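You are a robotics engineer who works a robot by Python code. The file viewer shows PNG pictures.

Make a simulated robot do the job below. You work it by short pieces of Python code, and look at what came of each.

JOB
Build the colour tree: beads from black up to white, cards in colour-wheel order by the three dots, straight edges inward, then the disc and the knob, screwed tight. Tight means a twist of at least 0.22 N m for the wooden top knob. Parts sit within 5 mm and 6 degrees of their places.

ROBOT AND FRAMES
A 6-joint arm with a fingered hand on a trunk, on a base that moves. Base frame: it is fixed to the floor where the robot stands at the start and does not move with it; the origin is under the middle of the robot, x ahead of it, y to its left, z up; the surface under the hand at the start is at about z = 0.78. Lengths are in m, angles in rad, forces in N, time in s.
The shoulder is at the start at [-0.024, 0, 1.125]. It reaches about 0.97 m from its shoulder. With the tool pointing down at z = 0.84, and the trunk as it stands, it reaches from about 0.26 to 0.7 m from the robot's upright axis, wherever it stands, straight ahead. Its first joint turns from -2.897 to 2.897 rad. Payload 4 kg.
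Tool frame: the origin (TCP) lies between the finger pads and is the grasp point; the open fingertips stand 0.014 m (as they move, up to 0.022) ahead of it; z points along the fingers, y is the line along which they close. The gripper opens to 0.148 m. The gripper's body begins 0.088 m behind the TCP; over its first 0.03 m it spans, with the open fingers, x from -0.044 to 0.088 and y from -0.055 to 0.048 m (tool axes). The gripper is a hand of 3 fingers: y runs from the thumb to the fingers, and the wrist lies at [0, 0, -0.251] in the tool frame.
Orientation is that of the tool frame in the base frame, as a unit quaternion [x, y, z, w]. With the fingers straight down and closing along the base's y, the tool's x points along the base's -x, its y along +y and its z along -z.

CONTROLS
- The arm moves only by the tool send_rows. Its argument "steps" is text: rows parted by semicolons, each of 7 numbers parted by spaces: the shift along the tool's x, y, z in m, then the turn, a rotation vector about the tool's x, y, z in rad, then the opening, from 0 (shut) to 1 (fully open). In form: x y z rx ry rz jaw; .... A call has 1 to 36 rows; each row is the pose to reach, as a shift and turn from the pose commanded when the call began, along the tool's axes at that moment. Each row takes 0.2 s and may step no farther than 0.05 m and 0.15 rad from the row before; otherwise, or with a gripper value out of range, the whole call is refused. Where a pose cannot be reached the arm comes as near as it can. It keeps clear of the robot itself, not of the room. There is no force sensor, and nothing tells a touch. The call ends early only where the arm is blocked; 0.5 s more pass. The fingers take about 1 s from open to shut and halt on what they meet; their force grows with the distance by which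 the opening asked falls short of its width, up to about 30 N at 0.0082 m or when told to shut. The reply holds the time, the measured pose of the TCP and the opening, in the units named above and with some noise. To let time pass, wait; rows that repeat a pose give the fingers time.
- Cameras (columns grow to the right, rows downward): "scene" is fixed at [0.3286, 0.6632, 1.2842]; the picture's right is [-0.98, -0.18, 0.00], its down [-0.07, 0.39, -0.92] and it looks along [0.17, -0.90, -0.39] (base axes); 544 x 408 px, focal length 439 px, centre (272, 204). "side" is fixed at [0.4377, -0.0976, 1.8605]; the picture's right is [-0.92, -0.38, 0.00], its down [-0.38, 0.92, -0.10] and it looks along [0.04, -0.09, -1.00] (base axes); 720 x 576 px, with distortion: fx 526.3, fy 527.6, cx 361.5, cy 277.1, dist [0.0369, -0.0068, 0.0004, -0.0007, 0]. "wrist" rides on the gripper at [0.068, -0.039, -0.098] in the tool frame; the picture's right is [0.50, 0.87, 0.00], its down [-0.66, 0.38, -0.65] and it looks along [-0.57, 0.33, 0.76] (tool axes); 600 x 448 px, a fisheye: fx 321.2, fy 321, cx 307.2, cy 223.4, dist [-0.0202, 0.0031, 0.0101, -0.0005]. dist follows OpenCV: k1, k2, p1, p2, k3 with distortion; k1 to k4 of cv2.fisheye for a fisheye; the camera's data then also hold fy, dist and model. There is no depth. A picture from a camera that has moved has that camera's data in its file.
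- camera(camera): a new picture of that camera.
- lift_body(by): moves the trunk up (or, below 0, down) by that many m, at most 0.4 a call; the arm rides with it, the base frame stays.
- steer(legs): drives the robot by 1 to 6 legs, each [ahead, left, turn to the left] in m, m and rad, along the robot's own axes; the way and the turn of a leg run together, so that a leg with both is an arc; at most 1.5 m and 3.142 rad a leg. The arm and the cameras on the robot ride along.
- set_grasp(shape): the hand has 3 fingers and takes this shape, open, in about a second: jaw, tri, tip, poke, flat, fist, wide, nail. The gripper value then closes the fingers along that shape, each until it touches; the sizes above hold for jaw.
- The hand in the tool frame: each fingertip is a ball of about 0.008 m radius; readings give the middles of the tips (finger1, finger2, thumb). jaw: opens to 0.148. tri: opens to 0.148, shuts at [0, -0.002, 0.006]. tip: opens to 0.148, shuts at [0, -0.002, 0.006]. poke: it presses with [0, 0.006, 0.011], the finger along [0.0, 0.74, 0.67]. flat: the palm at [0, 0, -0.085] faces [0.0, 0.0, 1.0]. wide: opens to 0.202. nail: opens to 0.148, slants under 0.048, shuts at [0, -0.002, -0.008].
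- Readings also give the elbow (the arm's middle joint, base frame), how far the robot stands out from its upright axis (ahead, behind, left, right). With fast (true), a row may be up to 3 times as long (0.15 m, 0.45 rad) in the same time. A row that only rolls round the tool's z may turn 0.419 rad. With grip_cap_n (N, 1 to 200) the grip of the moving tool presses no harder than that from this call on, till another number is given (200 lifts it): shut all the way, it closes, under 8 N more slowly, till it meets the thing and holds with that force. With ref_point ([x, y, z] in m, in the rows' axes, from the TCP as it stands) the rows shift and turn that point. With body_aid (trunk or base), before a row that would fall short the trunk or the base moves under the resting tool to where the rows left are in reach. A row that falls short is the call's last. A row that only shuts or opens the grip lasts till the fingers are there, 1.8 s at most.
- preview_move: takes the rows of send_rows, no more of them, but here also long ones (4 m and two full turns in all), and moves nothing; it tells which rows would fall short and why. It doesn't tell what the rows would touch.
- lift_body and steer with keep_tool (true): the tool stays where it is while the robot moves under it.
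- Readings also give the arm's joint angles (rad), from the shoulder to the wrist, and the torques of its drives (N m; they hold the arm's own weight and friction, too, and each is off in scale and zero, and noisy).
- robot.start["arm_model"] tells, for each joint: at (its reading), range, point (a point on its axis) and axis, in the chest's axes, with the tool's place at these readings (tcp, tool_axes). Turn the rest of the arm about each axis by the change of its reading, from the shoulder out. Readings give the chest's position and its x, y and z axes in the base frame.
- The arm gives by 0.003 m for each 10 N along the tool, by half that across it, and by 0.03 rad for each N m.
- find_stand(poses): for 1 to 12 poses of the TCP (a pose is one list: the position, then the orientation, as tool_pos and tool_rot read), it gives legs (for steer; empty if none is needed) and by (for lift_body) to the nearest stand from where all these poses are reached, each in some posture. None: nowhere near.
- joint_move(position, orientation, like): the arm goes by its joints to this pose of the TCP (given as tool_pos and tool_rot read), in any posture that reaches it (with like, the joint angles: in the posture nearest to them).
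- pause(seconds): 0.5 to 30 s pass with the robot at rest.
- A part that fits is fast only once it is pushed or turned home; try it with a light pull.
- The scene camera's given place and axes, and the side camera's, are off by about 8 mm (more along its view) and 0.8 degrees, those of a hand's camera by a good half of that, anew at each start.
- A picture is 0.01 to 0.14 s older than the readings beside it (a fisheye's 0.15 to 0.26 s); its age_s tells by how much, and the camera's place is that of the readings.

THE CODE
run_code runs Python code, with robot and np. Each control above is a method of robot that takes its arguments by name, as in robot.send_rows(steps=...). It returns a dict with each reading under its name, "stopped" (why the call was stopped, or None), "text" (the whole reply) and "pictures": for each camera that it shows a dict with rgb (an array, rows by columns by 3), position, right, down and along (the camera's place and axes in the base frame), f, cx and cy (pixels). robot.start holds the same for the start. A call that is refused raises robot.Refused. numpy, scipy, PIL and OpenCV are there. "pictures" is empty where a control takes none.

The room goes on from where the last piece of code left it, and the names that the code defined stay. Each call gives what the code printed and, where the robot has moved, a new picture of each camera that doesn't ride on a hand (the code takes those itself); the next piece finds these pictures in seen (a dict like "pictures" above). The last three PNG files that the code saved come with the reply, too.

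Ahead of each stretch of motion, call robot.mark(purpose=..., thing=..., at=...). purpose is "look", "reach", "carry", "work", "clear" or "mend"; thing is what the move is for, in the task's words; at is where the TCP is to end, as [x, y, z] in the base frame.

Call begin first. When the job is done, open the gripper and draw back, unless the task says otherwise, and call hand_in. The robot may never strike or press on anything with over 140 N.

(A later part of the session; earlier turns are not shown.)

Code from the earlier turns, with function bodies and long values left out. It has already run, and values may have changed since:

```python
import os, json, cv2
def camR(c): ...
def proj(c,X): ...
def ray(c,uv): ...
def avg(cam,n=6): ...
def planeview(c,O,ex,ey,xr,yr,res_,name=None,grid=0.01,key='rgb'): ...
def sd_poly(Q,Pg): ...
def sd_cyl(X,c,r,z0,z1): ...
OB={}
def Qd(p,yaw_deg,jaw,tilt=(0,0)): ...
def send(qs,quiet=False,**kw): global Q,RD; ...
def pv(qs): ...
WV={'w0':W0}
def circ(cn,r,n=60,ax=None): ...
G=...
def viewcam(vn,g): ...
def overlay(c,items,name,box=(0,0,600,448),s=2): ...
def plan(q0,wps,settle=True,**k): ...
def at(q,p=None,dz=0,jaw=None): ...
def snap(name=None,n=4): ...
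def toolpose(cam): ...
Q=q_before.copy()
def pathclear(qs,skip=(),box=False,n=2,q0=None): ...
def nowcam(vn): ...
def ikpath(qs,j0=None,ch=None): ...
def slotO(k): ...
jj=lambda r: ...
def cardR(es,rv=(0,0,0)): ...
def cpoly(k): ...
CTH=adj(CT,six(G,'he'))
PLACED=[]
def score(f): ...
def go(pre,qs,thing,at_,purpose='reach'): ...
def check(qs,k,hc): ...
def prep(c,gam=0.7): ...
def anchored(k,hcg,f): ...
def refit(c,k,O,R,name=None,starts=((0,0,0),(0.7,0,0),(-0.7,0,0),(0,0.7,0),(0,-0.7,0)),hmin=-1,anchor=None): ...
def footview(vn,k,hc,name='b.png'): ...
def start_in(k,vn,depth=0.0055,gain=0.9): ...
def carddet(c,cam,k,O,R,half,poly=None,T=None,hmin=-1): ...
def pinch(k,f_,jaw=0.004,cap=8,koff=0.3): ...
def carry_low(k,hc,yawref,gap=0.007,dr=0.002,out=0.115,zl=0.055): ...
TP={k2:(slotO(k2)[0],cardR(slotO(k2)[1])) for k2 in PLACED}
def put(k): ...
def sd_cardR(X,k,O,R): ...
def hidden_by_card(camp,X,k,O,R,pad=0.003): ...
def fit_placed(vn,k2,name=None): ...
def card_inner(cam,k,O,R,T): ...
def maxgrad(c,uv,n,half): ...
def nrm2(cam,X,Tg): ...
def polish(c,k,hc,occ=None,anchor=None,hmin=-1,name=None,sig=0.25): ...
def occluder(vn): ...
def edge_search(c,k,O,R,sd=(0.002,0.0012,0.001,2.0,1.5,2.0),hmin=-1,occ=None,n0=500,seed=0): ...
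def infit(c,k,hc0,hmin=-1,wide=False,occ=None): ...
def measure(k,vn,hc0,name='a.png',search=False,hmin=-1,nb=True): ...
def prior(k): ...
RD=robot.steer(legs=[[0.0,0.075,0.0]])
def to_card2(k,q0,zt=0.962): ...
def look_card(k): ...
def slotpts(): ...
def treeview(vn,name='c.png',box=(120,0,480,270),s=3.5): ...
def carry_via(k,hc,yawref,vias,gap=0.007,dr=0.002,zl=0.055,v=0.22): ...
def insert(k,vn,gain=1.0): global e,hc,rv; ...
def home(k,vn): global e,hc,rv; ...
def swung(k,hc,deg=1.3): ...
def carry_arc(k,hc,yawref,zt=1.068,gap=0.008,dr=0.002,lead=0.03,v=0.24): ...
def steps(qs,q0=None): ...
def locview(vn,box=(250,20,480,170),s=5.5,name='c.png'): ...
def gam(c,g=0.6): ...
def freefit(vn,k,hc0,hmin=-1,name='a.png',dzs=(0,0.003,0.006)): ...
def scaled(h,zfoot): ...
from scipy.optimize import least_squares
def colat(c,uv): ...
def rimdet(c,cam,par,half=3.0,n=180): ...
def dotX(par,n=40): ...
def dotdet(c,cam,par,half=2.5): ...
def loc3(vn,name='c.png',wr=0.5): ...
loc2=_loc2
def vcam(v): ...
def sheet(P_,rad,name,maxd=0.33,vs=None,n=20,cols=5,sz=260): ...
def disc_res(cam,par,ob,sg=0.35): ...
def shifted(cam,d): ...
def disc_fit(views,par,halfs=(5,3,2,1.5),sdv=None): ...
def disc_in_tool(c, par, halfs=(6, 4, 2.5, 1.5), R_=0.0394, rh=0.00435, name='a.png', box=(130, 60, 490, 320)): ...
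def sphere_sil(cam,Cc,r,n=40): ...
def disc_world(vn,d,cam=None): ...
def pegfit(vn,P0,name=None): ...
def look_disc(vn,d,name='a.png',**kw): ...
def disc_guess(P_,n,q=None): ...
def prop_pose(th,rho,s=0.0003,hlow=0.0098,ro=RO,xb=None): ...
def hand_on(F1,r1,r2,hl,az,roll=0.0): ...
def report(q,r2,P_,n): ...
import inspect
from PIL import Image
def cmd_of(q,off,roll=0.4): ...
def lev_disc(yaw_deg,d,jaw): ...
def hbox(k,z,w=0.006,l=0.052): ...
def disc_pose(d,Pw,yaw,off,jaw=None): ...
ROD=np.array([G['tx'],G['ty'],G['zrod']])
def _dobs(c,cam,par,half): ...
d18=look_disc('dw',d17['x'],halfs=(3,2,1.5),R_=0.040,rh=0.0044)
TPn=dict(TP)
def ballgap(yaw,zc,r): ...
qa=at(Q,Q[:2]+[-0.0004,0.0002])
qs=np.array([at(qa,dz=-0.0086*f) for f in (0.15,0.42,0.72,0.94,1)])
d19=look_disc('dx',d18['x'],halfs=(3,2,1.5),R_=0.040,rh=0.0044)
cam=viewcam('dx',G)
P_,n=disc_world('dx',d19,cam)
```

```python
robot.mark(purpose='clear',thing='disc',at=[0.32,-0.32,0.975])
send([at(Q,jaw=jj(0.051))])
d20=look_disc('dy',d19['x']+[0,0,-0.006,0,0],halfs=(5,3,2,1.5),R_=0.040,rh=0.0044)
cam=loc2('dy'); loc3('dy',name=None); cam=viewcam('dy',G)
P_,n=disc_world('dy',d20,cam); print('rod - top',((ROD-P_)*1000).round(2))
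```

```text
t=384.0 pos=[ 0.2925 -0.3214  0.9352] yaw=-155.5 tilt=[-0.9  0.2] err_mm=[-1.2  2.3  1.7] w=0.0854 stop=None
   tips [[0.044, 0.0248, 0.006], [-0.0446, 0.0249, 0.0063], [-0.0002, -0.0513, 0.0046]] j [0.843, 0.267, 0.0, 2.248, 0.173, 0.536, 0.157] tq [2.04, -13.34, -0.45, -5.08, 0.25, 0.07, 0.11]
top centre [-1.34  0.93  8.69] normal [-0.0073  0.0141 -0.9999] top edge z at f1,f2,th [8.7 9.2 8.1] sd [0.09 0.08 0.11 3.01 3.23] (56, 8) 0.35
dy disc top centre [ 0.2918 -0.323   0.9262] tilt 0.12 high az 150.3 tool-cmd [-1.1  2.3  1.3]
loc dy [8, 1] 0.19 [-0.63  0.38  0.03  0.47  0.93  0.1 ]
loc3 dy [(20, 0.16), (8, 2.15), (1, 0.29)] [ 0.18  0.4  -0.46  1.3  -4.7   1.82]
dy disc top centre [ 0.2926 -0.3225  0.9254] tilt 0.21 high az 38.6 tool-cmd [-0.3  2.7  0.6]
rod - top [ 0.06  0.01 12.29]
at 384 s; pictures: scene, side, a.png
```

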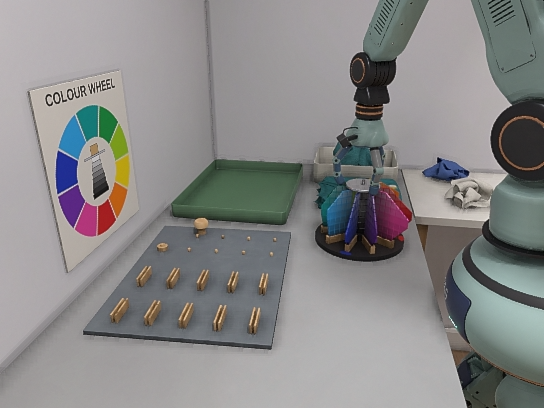

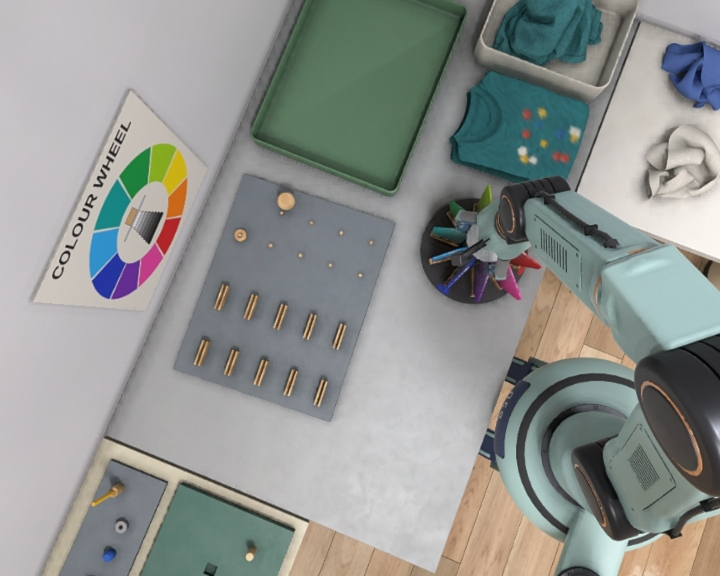

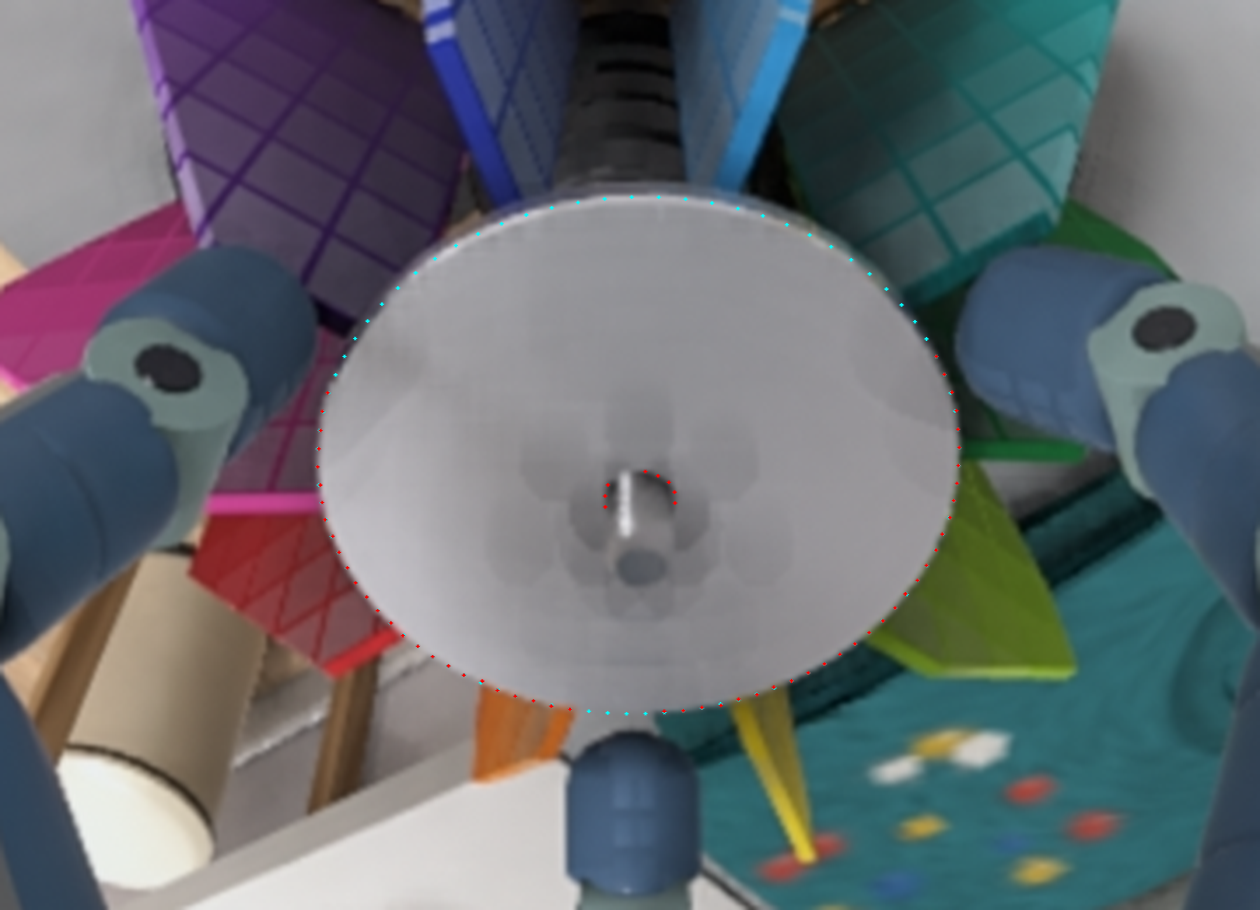

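```python
KN=np.array([0.680,-0.269,0.81]); tiles=[]
for v in WV:
    try: cam=vcam(v)
    except Exception: continue
    d=KN-cam['position']; dist=np.linalg.norm(d)
    if d@camR(cam)[2]<0.05 or dist>0.30: continue
    uv=proj(cam,[KN])[0]
    if not(25<uv[0]<575 and 25<uv[1]<425): continue
    tiles.append((v,dist,np.degrees(np.arctan2(-d[1],-d[0])),np.degrees(np.arcsin(-d[2]/dist)),uv))
print([(t[0],round(t[1],3),round(t[2]),round(t[3])) for t in tiles])
def ktile(v,X=KN,half=0.032,n=300):
    c=WV[v]; cam=dict(vcam(v)); cam['rgb']=gam(c); d=X-cam['position']; d/=np.linalg.norm(d); ex=np.cross(d,[0,0,1]); ex/=np.linalg.norm(ex); ey=np.cross(ex,d)
    im=planeview(cam,X,ex,ey,(-half,half),(-half,half),2*half/n,grid=0)[:n,:n].copy(); cv2.putText(im,v,(4,16),0,0.55,(255,0,0),2); return im
T_=[ktile(t[0]) for t in tiles][:36]
while len(T_)%6: T_.append(np.zeros_like(T_[0]))
Image.fromarray(np.vstack([np.hstack(T_[i:i+6]) for i in range(0,len(T_),6)])).save('a.png')
```

```text
[('b1g', np.float64(0.267), 150, 21), ('b1g2', np.float64(0.269), 150, 21), ('b1g3', np.float64(0.268), 150, 21), ('b1c', np.float64(0.268), 150, 21), ('b2h', np.float64(0.243), 142, 34), ('b3h', np.float64(0.192), 60, 54), ('b3c', np.float64(0.147), 59, 40), ('b4c', np.float64(0.146), 134, 42), ('b5h', np.float64(0.226), 90, 37), ('b5c', np.float64(0.208), 90, 27), ('dh', np.float64(0.206), 86, 38), ('dg', np.float64(0.191), 85, 32), ('dc', np.float64(0.191), 86, 32), ('dc2', np.float64(0.203), 93, 37), ('dm1', np.float64(0.198), 88, 34), ('dm2', np.float64(0.195), 89, 32), ('dm3', np.float64(0.193), 89, 31), ('dm4', np.float64(0.191), 91, 32), ('dm5', np.float64(0.192), 84, 34), ('dm6', np.float64(0.187), 83, 32), ('dm7', np.float64(0.195), 99, 35), ('dm7b', np.float64(0.195), 99, 35), ('dm8', np.float64(0.185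), 86, 31), ('dm9', np.float64(0.196), 99, 35), ('dm10', np.float64(0.196), 99, 35), ('dm11', np.float64(0.195), 101, 35), ('dm12', np.float64(0.197), 101, 34), ('dc1', np.float64(0.203), 93, 37)]
at 384 s; pictures: a.png
```

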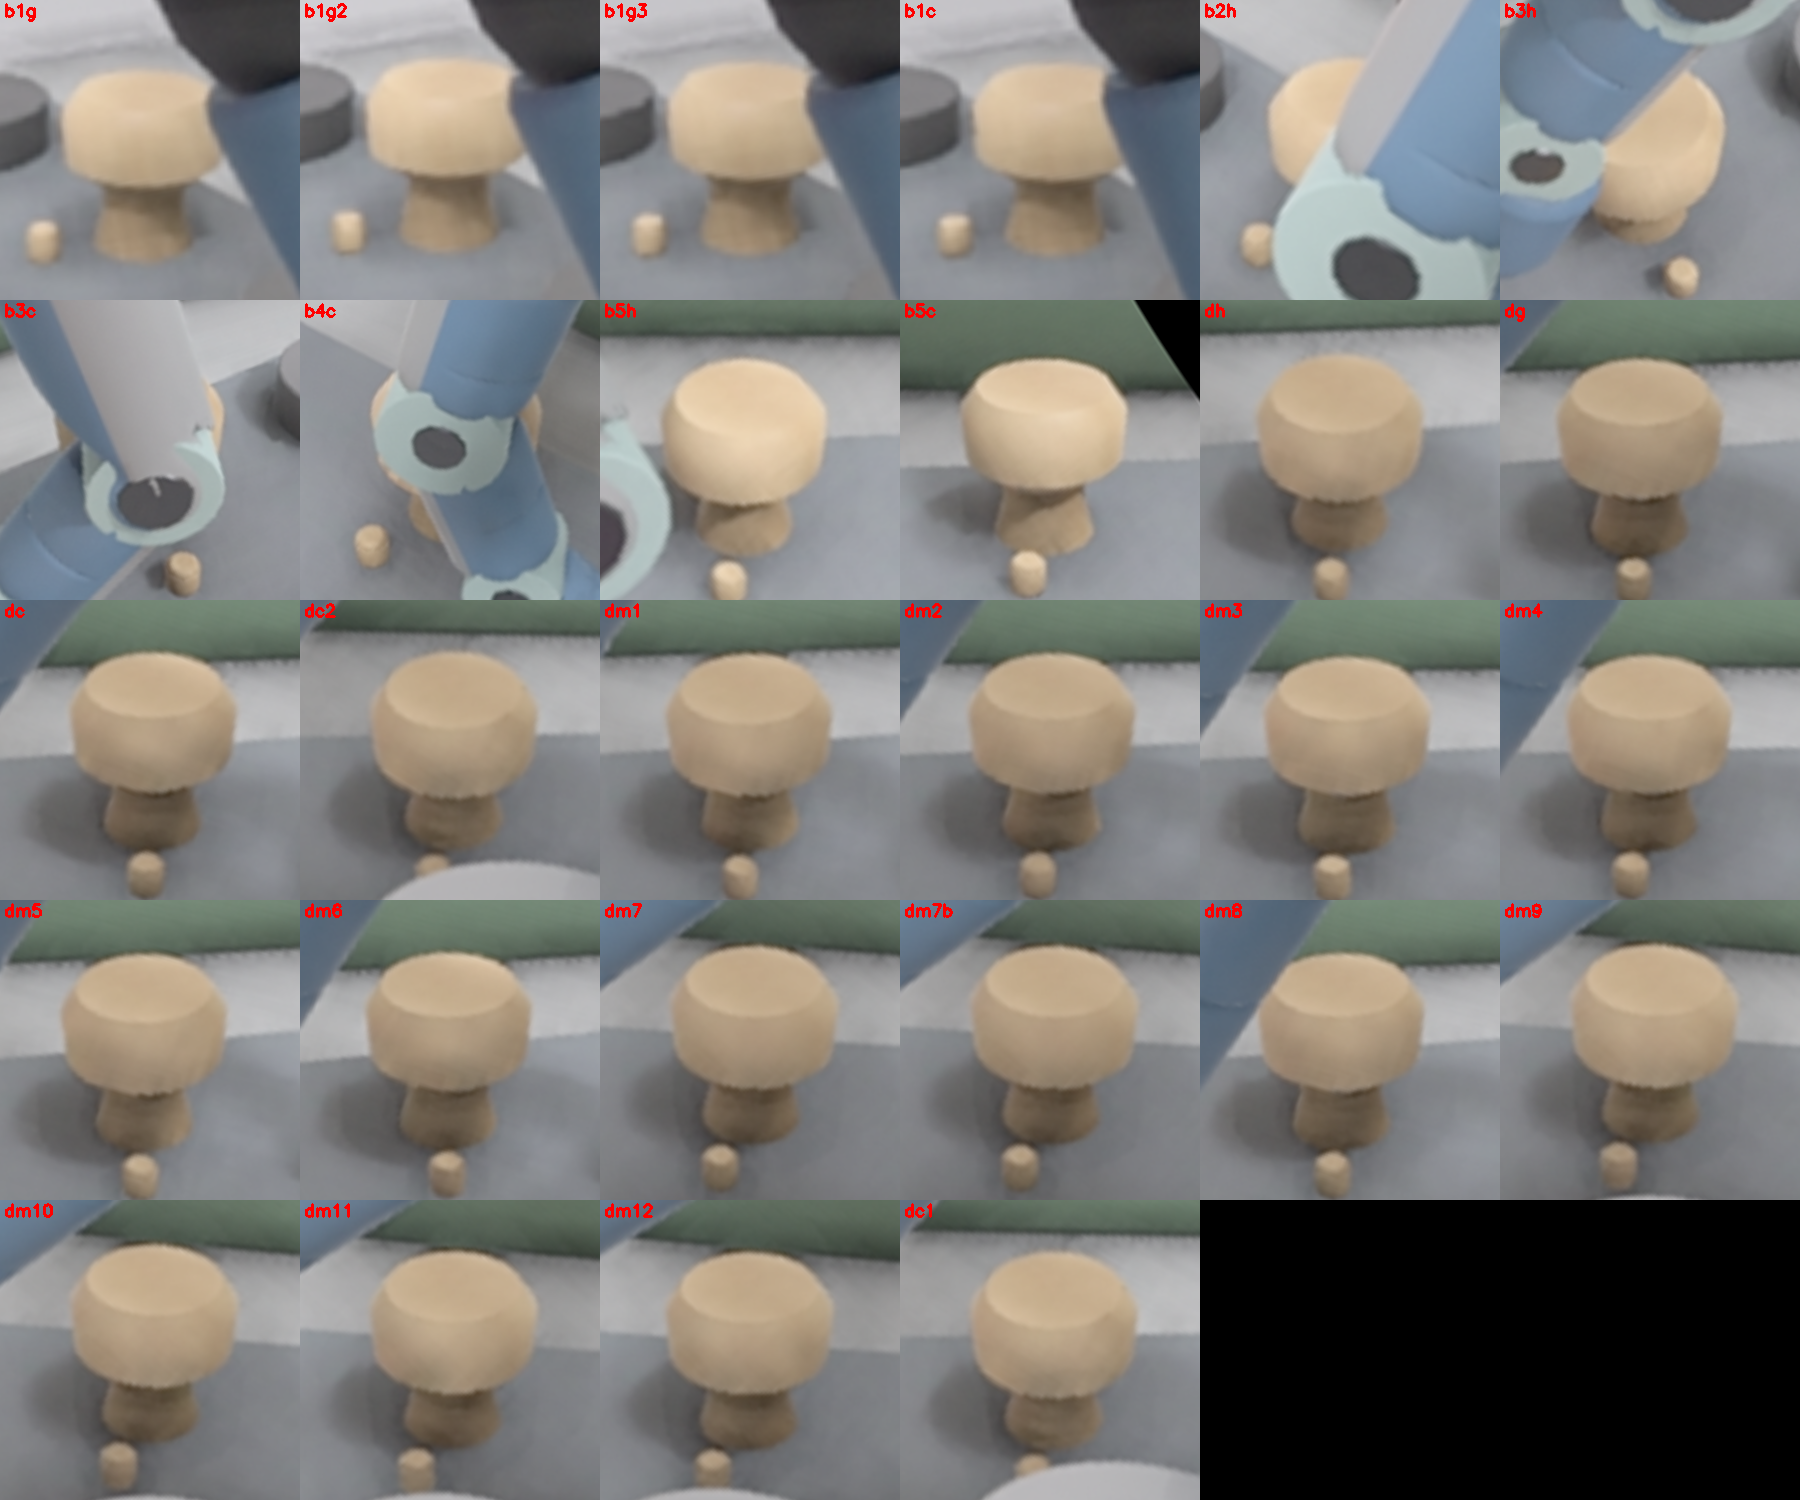

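```python
def kprof(s): # s: r0,r1,h1,r2,h2,r3,h3,r4,h4
    return np.array([[-0.01,0],[s[0],0],[s[1],s[2]],[s[1],s[4]-0.001],[s[3],s[4]],[s[5],s[6]],[s[7],s[8]],[-0.01,s[8]]])
def ksd(X,B,ax,s):
    d=X-B; h=d@ax; r=np.linalg.norm(d-h[...,None]*ax,axis=-1); return sd_poly(np.c_[r.ravel(),h.ravel()],kprof(s)).reshape(h.shape)
def kray(cam,uv,B,ax,s):
    D=ray(cam,uv); D=D/np.linalg.norm(D,axis=1)[:,None]; t0=((B+ax*0.018-cam['position'])*D).sum(1)
    T=t0[:,None]+np.linspace(-0.026,0.026,53); v=ksd(cam['position']+D[:,None]*T[...,None],B,ax,s); i=v.argmin(1); tb=T[np.arange(len(T)),i]
    T=tb[:,None]+np.linspace(-0.001,0.001,21); return ksd(cam['position']+D[:,None]*T[...,None],B,ax,s).min(1)
def woodness(c): f=c['rgbf'] if 'rgbf' in c else c['rgb'].astype(float); return (f[...,0]-f[...,2])
def kcont(c,cam,B,ax,s,band=0.003,step=2):
    f=c['rgbf'] if 'rgbf' in c else c['rgb'].astype(float); uv0=proj(cam,[B+ax*0.018])[0]; R_=int(0.034/np.linalg.norm(B-cam['position'])*330)+6
    x0,y0=max(int(uv0[0])-R_,0),max(int(uv0[1])-R_,0); sub=f[y0:y0+2*R_,x0:x0+2*R_]
    w=(sub[...,0]-sub[...,2])/(sub.sum(2)/3+10); up=cv2.resize(w.astype(np.float32),None,fx=4,fy=4,interpolation=cv2.INTER_CUBIC)
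    cs,_=cv2.findContours((up>0.17).astype(np.uint8),cv2.RETR_LIST,cv2.CHAIN_APPROX_NONE); P=np.vstack([k[:,0][::4*step] for k in cs if len(k)>40]); uv=(P+0.5)/4-0.5+[x0,y0]
    d=kray(cam,uv,B,ax,s); return uv[np.abs(d)<band]
KS=np.array([0.011,0.0085,0.014,0.016,0.0185,0.0172,0.027,0.0142,0.034]); KB=np.array([0.680,-0.269,0.7893]); Z=np.array([0,0,1.])
vs=['b1g2','b5h','b5c','dh','dg','dm4','dm9','dc1']
ob={v:kcont(WV[v],vcam(v),KB,Z,KS,0.004) for v in vs}
def fr(x):
    s=x[:9]; B=np.r_[x[9:11],0.7893]; out=[]
    for i,v in enumerate(vs):
        o=x[11+3*i:14+3*i]; out+=[kray(vcam(v),ob[v],B+o,Z,s)/0.0003,o/0.001]
    return np.concatenate(out)
x=np.r_[KS,KB[:2],np.zeros(3*len(vs))]
for band in (0.002,0.001):
    sol=least_squares(fr,x,loss='soft_l1',x_scale=1e-3,diff_step=None,max_nfev=15); x=sol.x
    ob={v:kcont(WV[v],vcam(v),np.r_[x[9:11],0.7893]+x[11+3*i:14+3*i],Z,x[:9],band) for i,v in enumerate(vs)}
print((x[:9]*1000).round(2),x[9:11],(x[11:].reshape(-1,3)*1000).round(1),np.median(np.abs(sol.fun)))
```

```text
[    11.21 -37893.05 138350.96     16.66     19.11     17.35     29.81     13.92     35.76] [ 0.6814 -0.2694] [[ 2.5 -1.   0.1]
 [ 0.1  0.3 -0.6]
 [-0.   1.   1.6]
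 [ 0.9 -0.   0.3]
 [ 1.   0.2  0.4]
 [-0.9 -0.6  0.8]
 [-1.8 -0.   3.5]
 [-1.9  0.1  1.1]] 0.552485901628152
at 384 s; pictures: none, as the robot has not moved
```

```python
KS0=np.array([0.011,0.0085,0.012,0.0165,0.019,0.0173,0.0295,0.014,0.0355])
def fr(x):
    s=x[:9]; B=np.r_[x[9:11],0.7897]; out=[(s-KS0)/np.array([1,.7,1.5,1,1,1,1.5,1,1])*1000]
    for i,v in enumerate(vs):
        o=x[11+3*i:14+3*i]; out+=[kray(vcam(v),ob[v],B+o,Z,s)/0.0003,o/0.001]
    return np.concatenate(out)
x[:9]=KS0
for band in (0.0025,0.0012,0.0008):
    ob={v:kcont(WV[v],vcam(v),np.r_[x[9:11],0.7897]+x[11+3*i:14+3*i],Z,x[:9],band) for i,v in enumerate(vs)}
    sol=least_squares(fr,x,loss='soft_l1',x_scale=1e-3,max_nfev=12); x=sol.x
print((x[:9]*1000).round(2),x[9:11],(x[11:].reshape(-1,3)*1000).round(1),np.median(np.abs(sol.fun)))
KS=x[:9].copy(); KB=np.r_[x[9:11],0.7897]; KO=dict(zip(vs,x[11:].reshape(-1,3)))
def kcirc(B,ax,s,n=40):
    rv=np.cross([0,0,1.],ax); return [circ(B+ax*h,r,n,ax=rv[:2])[0] for r,h in ((s[0],0),(s[3],s[4]),(s[5],s[6]),(s[7],s[8]))]
T_=[]
for v in vs:
    cam=vcam(v); u=proj(cam,[KB+[0,0,0.018]])[0].astype(int); 
    overlay({'rgb':gam(WV[v])},[(proj(cam,X),(0,0,255)) for X in kcirc(KB+KO[v],Z,KS)]+[(ob[v],(255,0,0))],'t.png',(u[0]-55,u[1]-55,u[0]+55,u[1]+55),4); T_.append(np.array(Image.open('t.png')))
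Image.fromarray(np.vstack([np.hstack(T_[:4]),np.hstack(T_[4:])])).save('a.png')
import os; os.remove('t.png')
```

```text
[11.07  8.49 10.32 16.69 19.08 17.32 29.66 13.86 35.59] [ 0.6813 -0.2693] [[ 1.1 -0.5  0.4]
 [ 0.2 -0.  -0.8]
 [ 0.   1.3  1.6]
 [ 1.  -0.1  0.2]
 [ 1.1  0.4  0.4]
 [-0.8 -0.5  0.8]
 [-1.8 -0.3  3.2]
 [-1.9  0.1  1. ]] 0.4493925454419472
at 384 s; pictures: a.png
```

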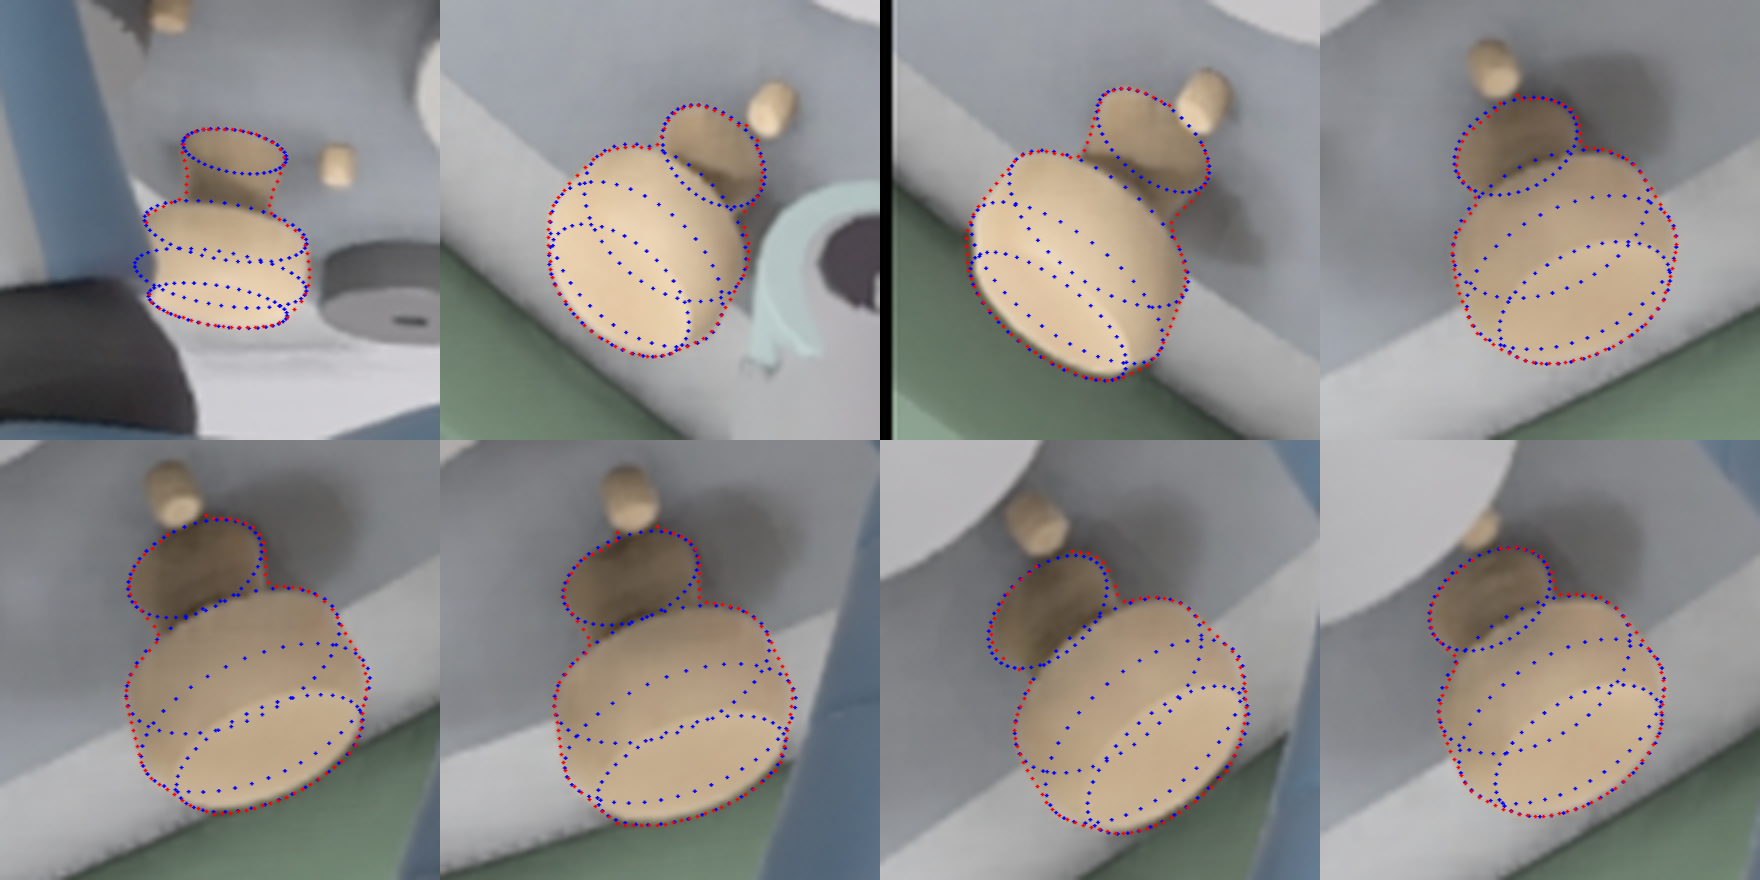

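```python
offK=np.array([-0.0005,0.0006,-0.0012])
KB=np.array([0.6803,-0.2693,0.790])
qk=Qd(KB+[0,0,0.0245+0.0055]-offK,-62,jj(0.034))
q1=at(Q,[Q[0]+0.003,Q[1]],dz=0.036)
q2=Qd([0.47,-0.30,0.965],-112,jj(0.043))
q3=at(qk,dz=0.055); q3[6]=jj(0.036)
qs=plan(Q,[q1,q2,q3,qk],vs=[0.12,0.21,0.21,0.10],blend=[0.022,0.08,0.035]); print(len(qs),steps(qs),pv(qs))
OB['disc']=lambda X:sd_cyl(X,ROD[:2],0.040,0.9215,0.9268)
OB['knob']=lambda X:ksd(X,KB,Z,KS)
print(pathclear(qs)); print(pathclear(qs[2:],q0=qs[1]))
print(ikpath(qs[::4],np.array(RD['joint angles'])).round(2)); print(qs[:,:3].round(3))
```

```text
18 (np.float64(0.034490403051024604), np.float64(0.13045934693933542)) every row is in reach
[(-1.2, 'T_purple', 'th'), (-0.6, 'disc', 'th'), (5.8, 'knob', 'f1'), (8.7, 'peg6', 'f1')]
[(5.8, 'knob', 'f1'), (8.7, 'peg6', 'f1'), (23.3, 'disc', 'th'), (29.1, 'T_yellow', 'f2')]
[[ 0.85  0.25  0.    2.23  0.18  0.57  0.14  0.  ]
 [ 0.66  0.31  0.    2.    0.12  0.72 -0.03  0.  ]
 [ 0.49  0.54  0.    1.65  0.08  0.84 -0.35  0.  ]
 [ 0.37  0.87  0.    1.14  0.06  1.01 -0.73  0.  ]
 [ 0.34  1.1   0.    0.88  0.05  1.04 -0.85  0.  ]]
[[ 0.295 -0.324  0.943]
 [ 0.304 -0.323  0.966]
 [ 0.333 -0.319  0.969]
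 [ 0.363 -0.315  0.968]
 [ 0.393 -0.31   0.967]
 [ 0.423 -0.306  0.965]
 [ 0.454 -0.302  0.961]
 [ 0.485 -0.298  0.954]
 [ 0.516 -0.293  0.945]
 [ 0.547 -0.289  0.933]
 [ 0.579 -0.285  0.919]
 [ 0.61  -0.28   0.906]
 [ 0.642 -0.276  0.893]
 [ 0.67  -0.271  0.875]
 [ 0.68  -0.27   0.851]
 [ 0.681 -0.27   0.831]
 [ 0.681 -0.27   0.821]
 [ 0.681 -0.27   0.821]]
at 384 s; pictures: scene, side
```

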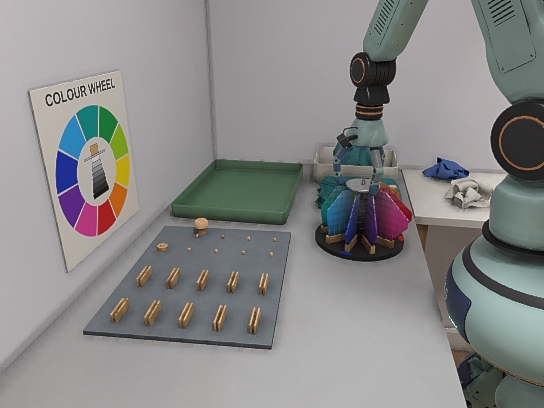

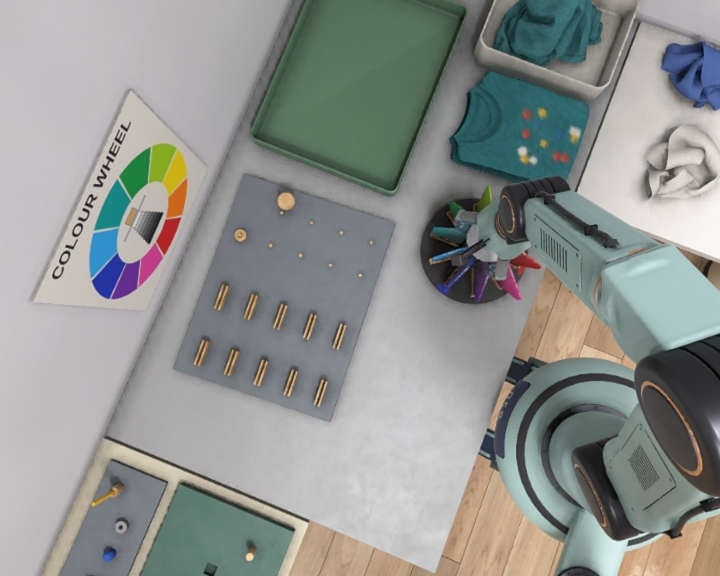

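```python
send(qs[:2],quiet=True) if False else None
robot.mark(purpose='reach',thing='knob',at=np.round(qk[:3],3).tolist())
send(qs)
for _ in range(6): robot.camera(camera='wrist')
c=snap('kg',n=6)
def kfit(c,cam,B,ax,bands=(0.005,0.003,0.0015,0.0008),free_ax=True,sax=0.03,name='a.png',box=(215,115,415,315),sz=None,excl=None):
    B0=np.array(B,float); a0=np.array(ax,float); e1=np.cross(a0,[1,0,0.]); e1/=np.linalg.norm(e1); e2=np.cross(a0,e1); x=np.zeros(5)
    def pose(x):
        a=a0+x[3]*e1+x[4]*e2; a/=np.linalg.norm(a); return B0+a0*0.025+x[:3]-a*0.025,a
    for b in bands:
        uv=kcont(c,cam,*pose(x),KS,b,step=1)
        if excl is not None: uv=uv[~excl(uv)]
        f=lambda x:np.r_[kray(cam,uv,*pose(x),KS)/0.0003,x[3:]/(sax if free_ax else 1e-4),[(pose(x)[0]-B0)@a0/sz] if sz else []]
        s=least_squares(f,x,loss='soft_l1',x_scale=[1e-3]*3+[0.02]*2,max_nfev=15); x=s.x
    B,a=pose(x); sd=np.sqrt(np.diag(np.linalg.inv(s.jac.T@s.jac)))
    print('knob base',B.round(4),'axis',a.round(4),'n',len(uv),'res',np.median(np.abs(s.fun)).round(2),'sd',(sd*1000).round(2))
    if name: overlay({'rgb':gam(c)},[(proj(cam,X),(0,0,255)) for X in kcirc(B,a,KS)]+[(uv,(255,0,0))],name,box,5)
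    return B,a
B_,a_=kfit(c,nowcam('kg'),KB,Z)
p,R=toolpose(nowcam('kg')); print('tool',p.round(4),'head centre - tool',((B_+a_*0.0245-p)*1000).round(1))
Image.fromarray(gam(c)).resize((1200,896),Image.BICUBIC).save('b.png')
```

```text
t=387.8 pos=[ 0.6795 -0.2688  0.8204] yaw=-62.0 tilt=[-0.2  0.3] err_mm=[-1.3  1.1 -0.8] w=0.0525 stop=None
   tips [[0.0291, 0.0173, 0.0062], [-0.0288, 0.0159, 0.0057], [-0.0005, -0.034, 0.0058]] j [0.337, 1.105, 0.0, 0.878, 0.044, 1.038, -0.841] tq [2.26, -25.97, -0.82, -7.14, 0.27, 0.02, 0.08]
knob base [ 0.6812 -0.2704  0.7886] axis [-0.0309  0.0139  0.9994] n 244 res 0.3 sd [0.12 0.08 0.15 3.06 3.21]
tool [ 0.6799 -0.2688  0.8202] head centre - tool [ 0.5 -1.3 -7.1]
at 388 s; pictures: scene, side, a.png, b.png
```

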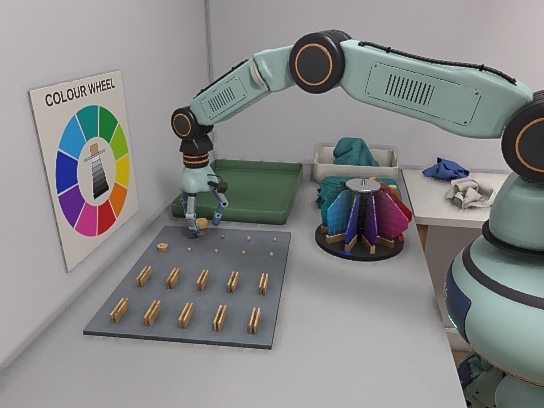

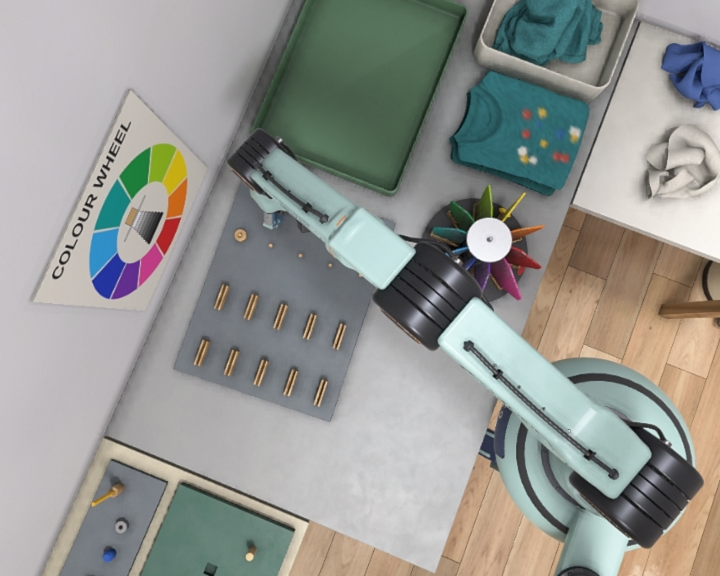

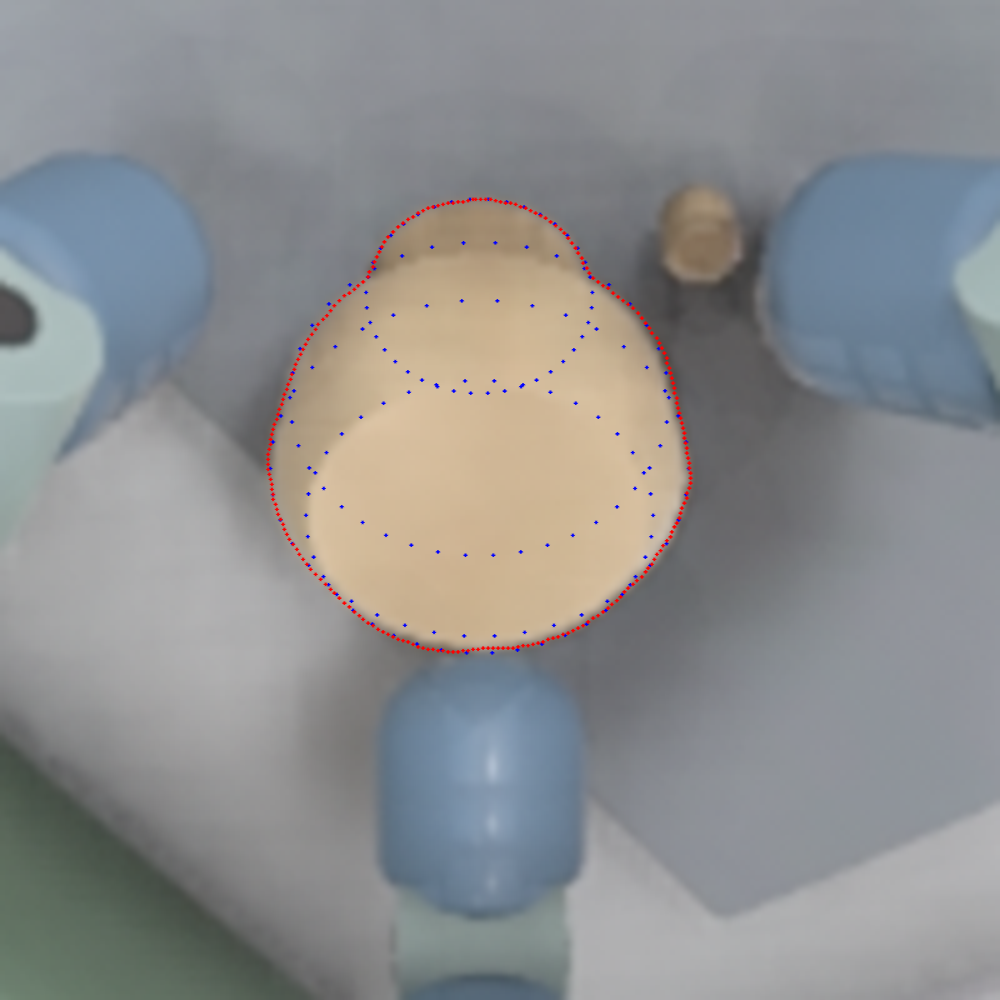

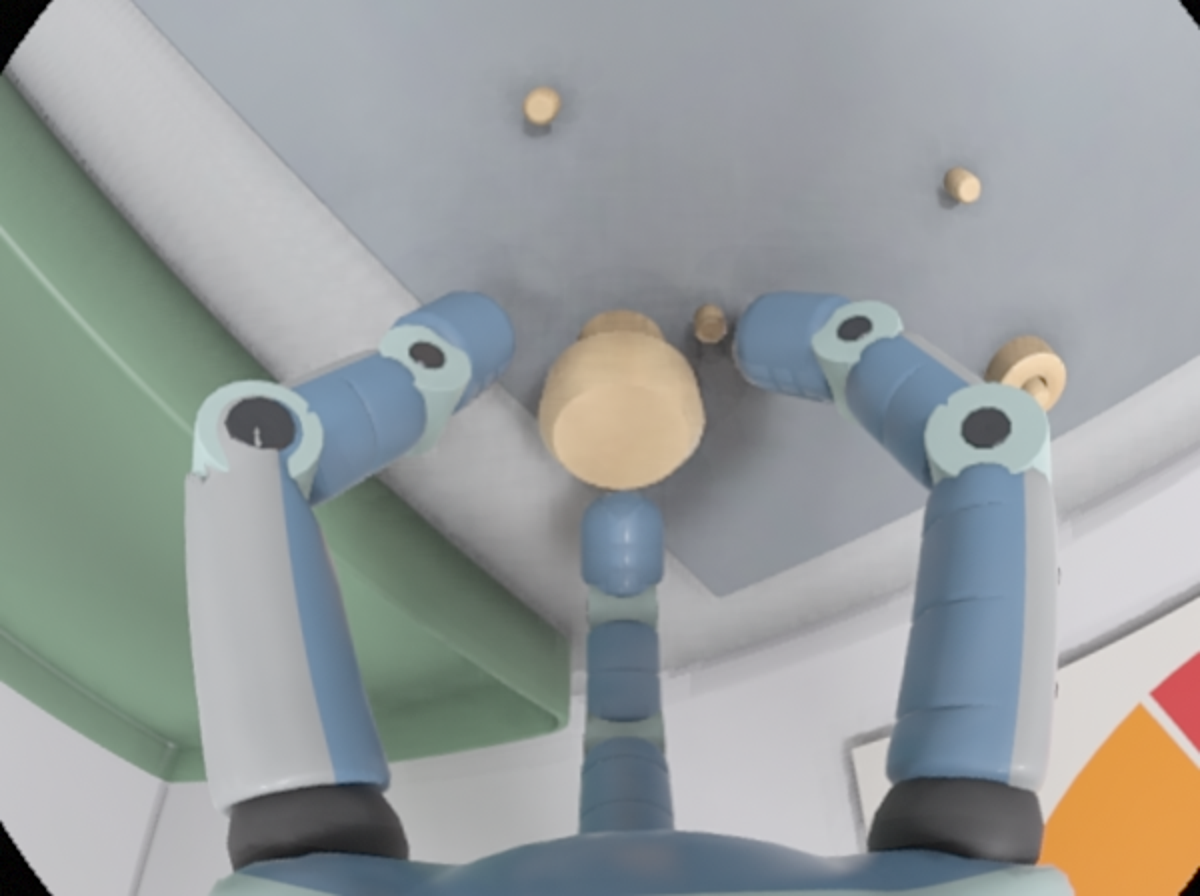

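```python
SREF2=avg('scene',12); CREF2=avg('side',12)
def kprof(s): # r0,r1,h1,r2,h2,r3,h3,r4,h4,r2b,h2b
    return np.array([[-0.01,0],[s[0],0],[s[1],s[2]],[s[1],s[10]-0.001],[s[9],s[10]],[s[3],s[4]],[s[5],s[6]],[s[7],s[8]],[-0.01,s[8]]])
KS0=np.r_[KS[:3],0.0168,0.0205,KS[5:9],0.0135,0.0175]
vs=['b1g2','b5h','b5c','dh','dg','dm4','kg']; wt=[1,1,1,1,1,1,2.5]
def fr(x):
    s=x[:11]; B=np.r_[x[11:13],0.7897]; out=[(s-KS0)/np.array([1,.7,1.5,1,1.5,1,1.5,1,1,1.5,1])*1000]
    for i,v in enumerate(vs):
        o=x[13+3*i:16+3*i]; out+=[kray(vcam(v),ob[v],B+o,Z,s)/0.0003*wt[i],o/np.array([0.001,0.001,0.0007 if v!='kg' else 0.0002])]
    return np.concatenate(out)
x=np.r_[KS0,0.6808,-0.2695,np.concatenate([KO.get(v,np.zeros(3)) for v in vs])]
for band in (0.003,0.0012,0.0008):
    ob={v:kcont(WV[v],vcam(v),np.r_[x[11:13],0.7897]+x[13+3*i:16+3*i],Z,x[:11],band) for i,v in enumerate(vs)}
    sol=least_squares(fr,x,loss='soft_l1',x_scale=1e-3,max_nfev=12); x=sol.x
print((x[:11]*1000).round(2),x[11:13],(x[13:].reshape(-1,3)*1000).round(1),np.median(np.abs(sol.fun)))
KS=x[:11].copy()
B_,a_=kfit(WV['kg'],nowcam('kg'),np.r_[x[11:13],0.7897]+x[-3:],Z,bands=(0.002,0.001))
print('head centre - tool',((B_+a_*0.0245-p)*1000).round(1))
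```

```text
[10.83  8.63  9.89 16.67 19.27 17.4  29.29 13.69 35.46 13.54 17.31] [ 0.6814 -0.2686] [[-0.  -0.6  0.9]
 [ 0.1  0.3  0. ]
 [-0.1  1.7  2.2]
 [ 0.9  0.   0.9]
 [ 1.1  0.6  1. ]
 [-0.9 -0.3  1.4]
 [-0.9 -1.6 -0.9]] 0.4904920155037066
knob base [ 0.6806 -0.2701  0.7889] axis [-0.0059  0.001   1.    ] n 244 res 0.31 sd [0.11 0.07 0.15 2.86 2.95]
head centre - tool [ 0.5 -1.3 -6.8]
at 388 s; pictures: a.png
```

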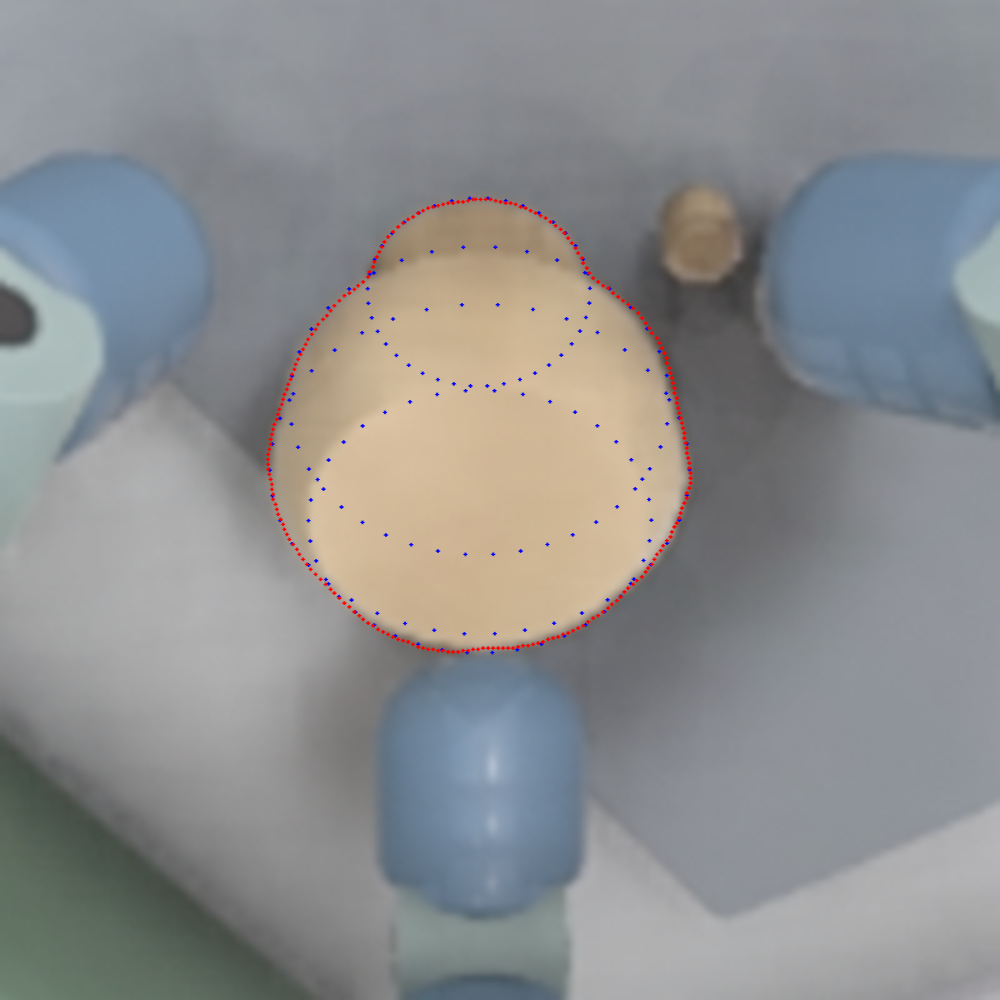

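```python
qa=at(Q,Q[:2]+[0.0002,-0.0011])
send([at(qa,jaw=jj(0.029)),at(qa,jaw=jj(0.0255)),at(qa,jaw=0.0255/0.148),at(qa,jaw=0.0255/0.148)],grip_cap_n=12)
F_=np.diag([1.,-1,-1])
def knob_in_tool(vn,d=None,n=6,**k):
    if vn not in WV or n:
        for _ in range(6): robot.camera(camera='wrist')
        snap(vn,n=n)
    cam=dict(CTH); cam['position']=F_@CTH['position']
    for m in ('right','down','along'): cam[m]=F_@np.asarray(CTH[m])
    B,a=(np.array([0,0,-0.031]),Z) if d is None else (F_@d['B'],F_@d['a'])
    B,a=kfit(WV[vn],cam,B,a,**k); d=dict(B=F_@B,a=F_@a); H=d['B']+d['a']*0.025
    print('  in tool: head',(H*1000).round(2),'base',(d['B']*1000).round(2),'tilt',np.degrees(d['a'][:2]).round(2)); return d
def knob_world(vn,d,cam=None):
    p,R=toolpose(cam or vcam(vn)); B=p+R@d['B']; a=R@d['a']; print('  world base',B.round(4),'tilt',np.degrees(a[:2]).round(2),'tool-cmd',((p-WV[vn]['Q'][:3])*1000).round(1)); return B,a
k1=knob_in_tool('kc'); knob_world('kc',k1)
```

```text
t=389.3 pos=[ 0.6797 -0.2702  0.8208] yaw=-62.2 tilt=[-0.3  0.3] err_mm=[-1.3  0.8 -0.4] w=0.0356 stop=None
   tips [[0.0202, 0.0099, 0.0039], [-0.0183, 0.011, 0.005], [-0.0001, -0.0218, 0.0043]] j [0.337, 1.105, 0.0, 0.876, 0.044, 1.038, -0.843] tq [1.55, -25.56, -1.01, -7.33, 0.19, 0.09, 0.05]
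knob base [ 0.0006 -0.001  -0.0279] axis [0.016  0.0357 0.9992] n 201 res 0.55 sd [0.14 0.1  0.19 3.3  3.43]
  in tool: head [1.02 0.12 2.9 ] base [ 0.62  1.02 27.89] tilt [ 0.91 -2.04]
  world base [ 0.68   -0.2695  0.7928] tilt [-1.97  0.16] tool-cmd [-1.5  0.6 -0.5]
at 389 s; pictures: scene, side, a.png
```

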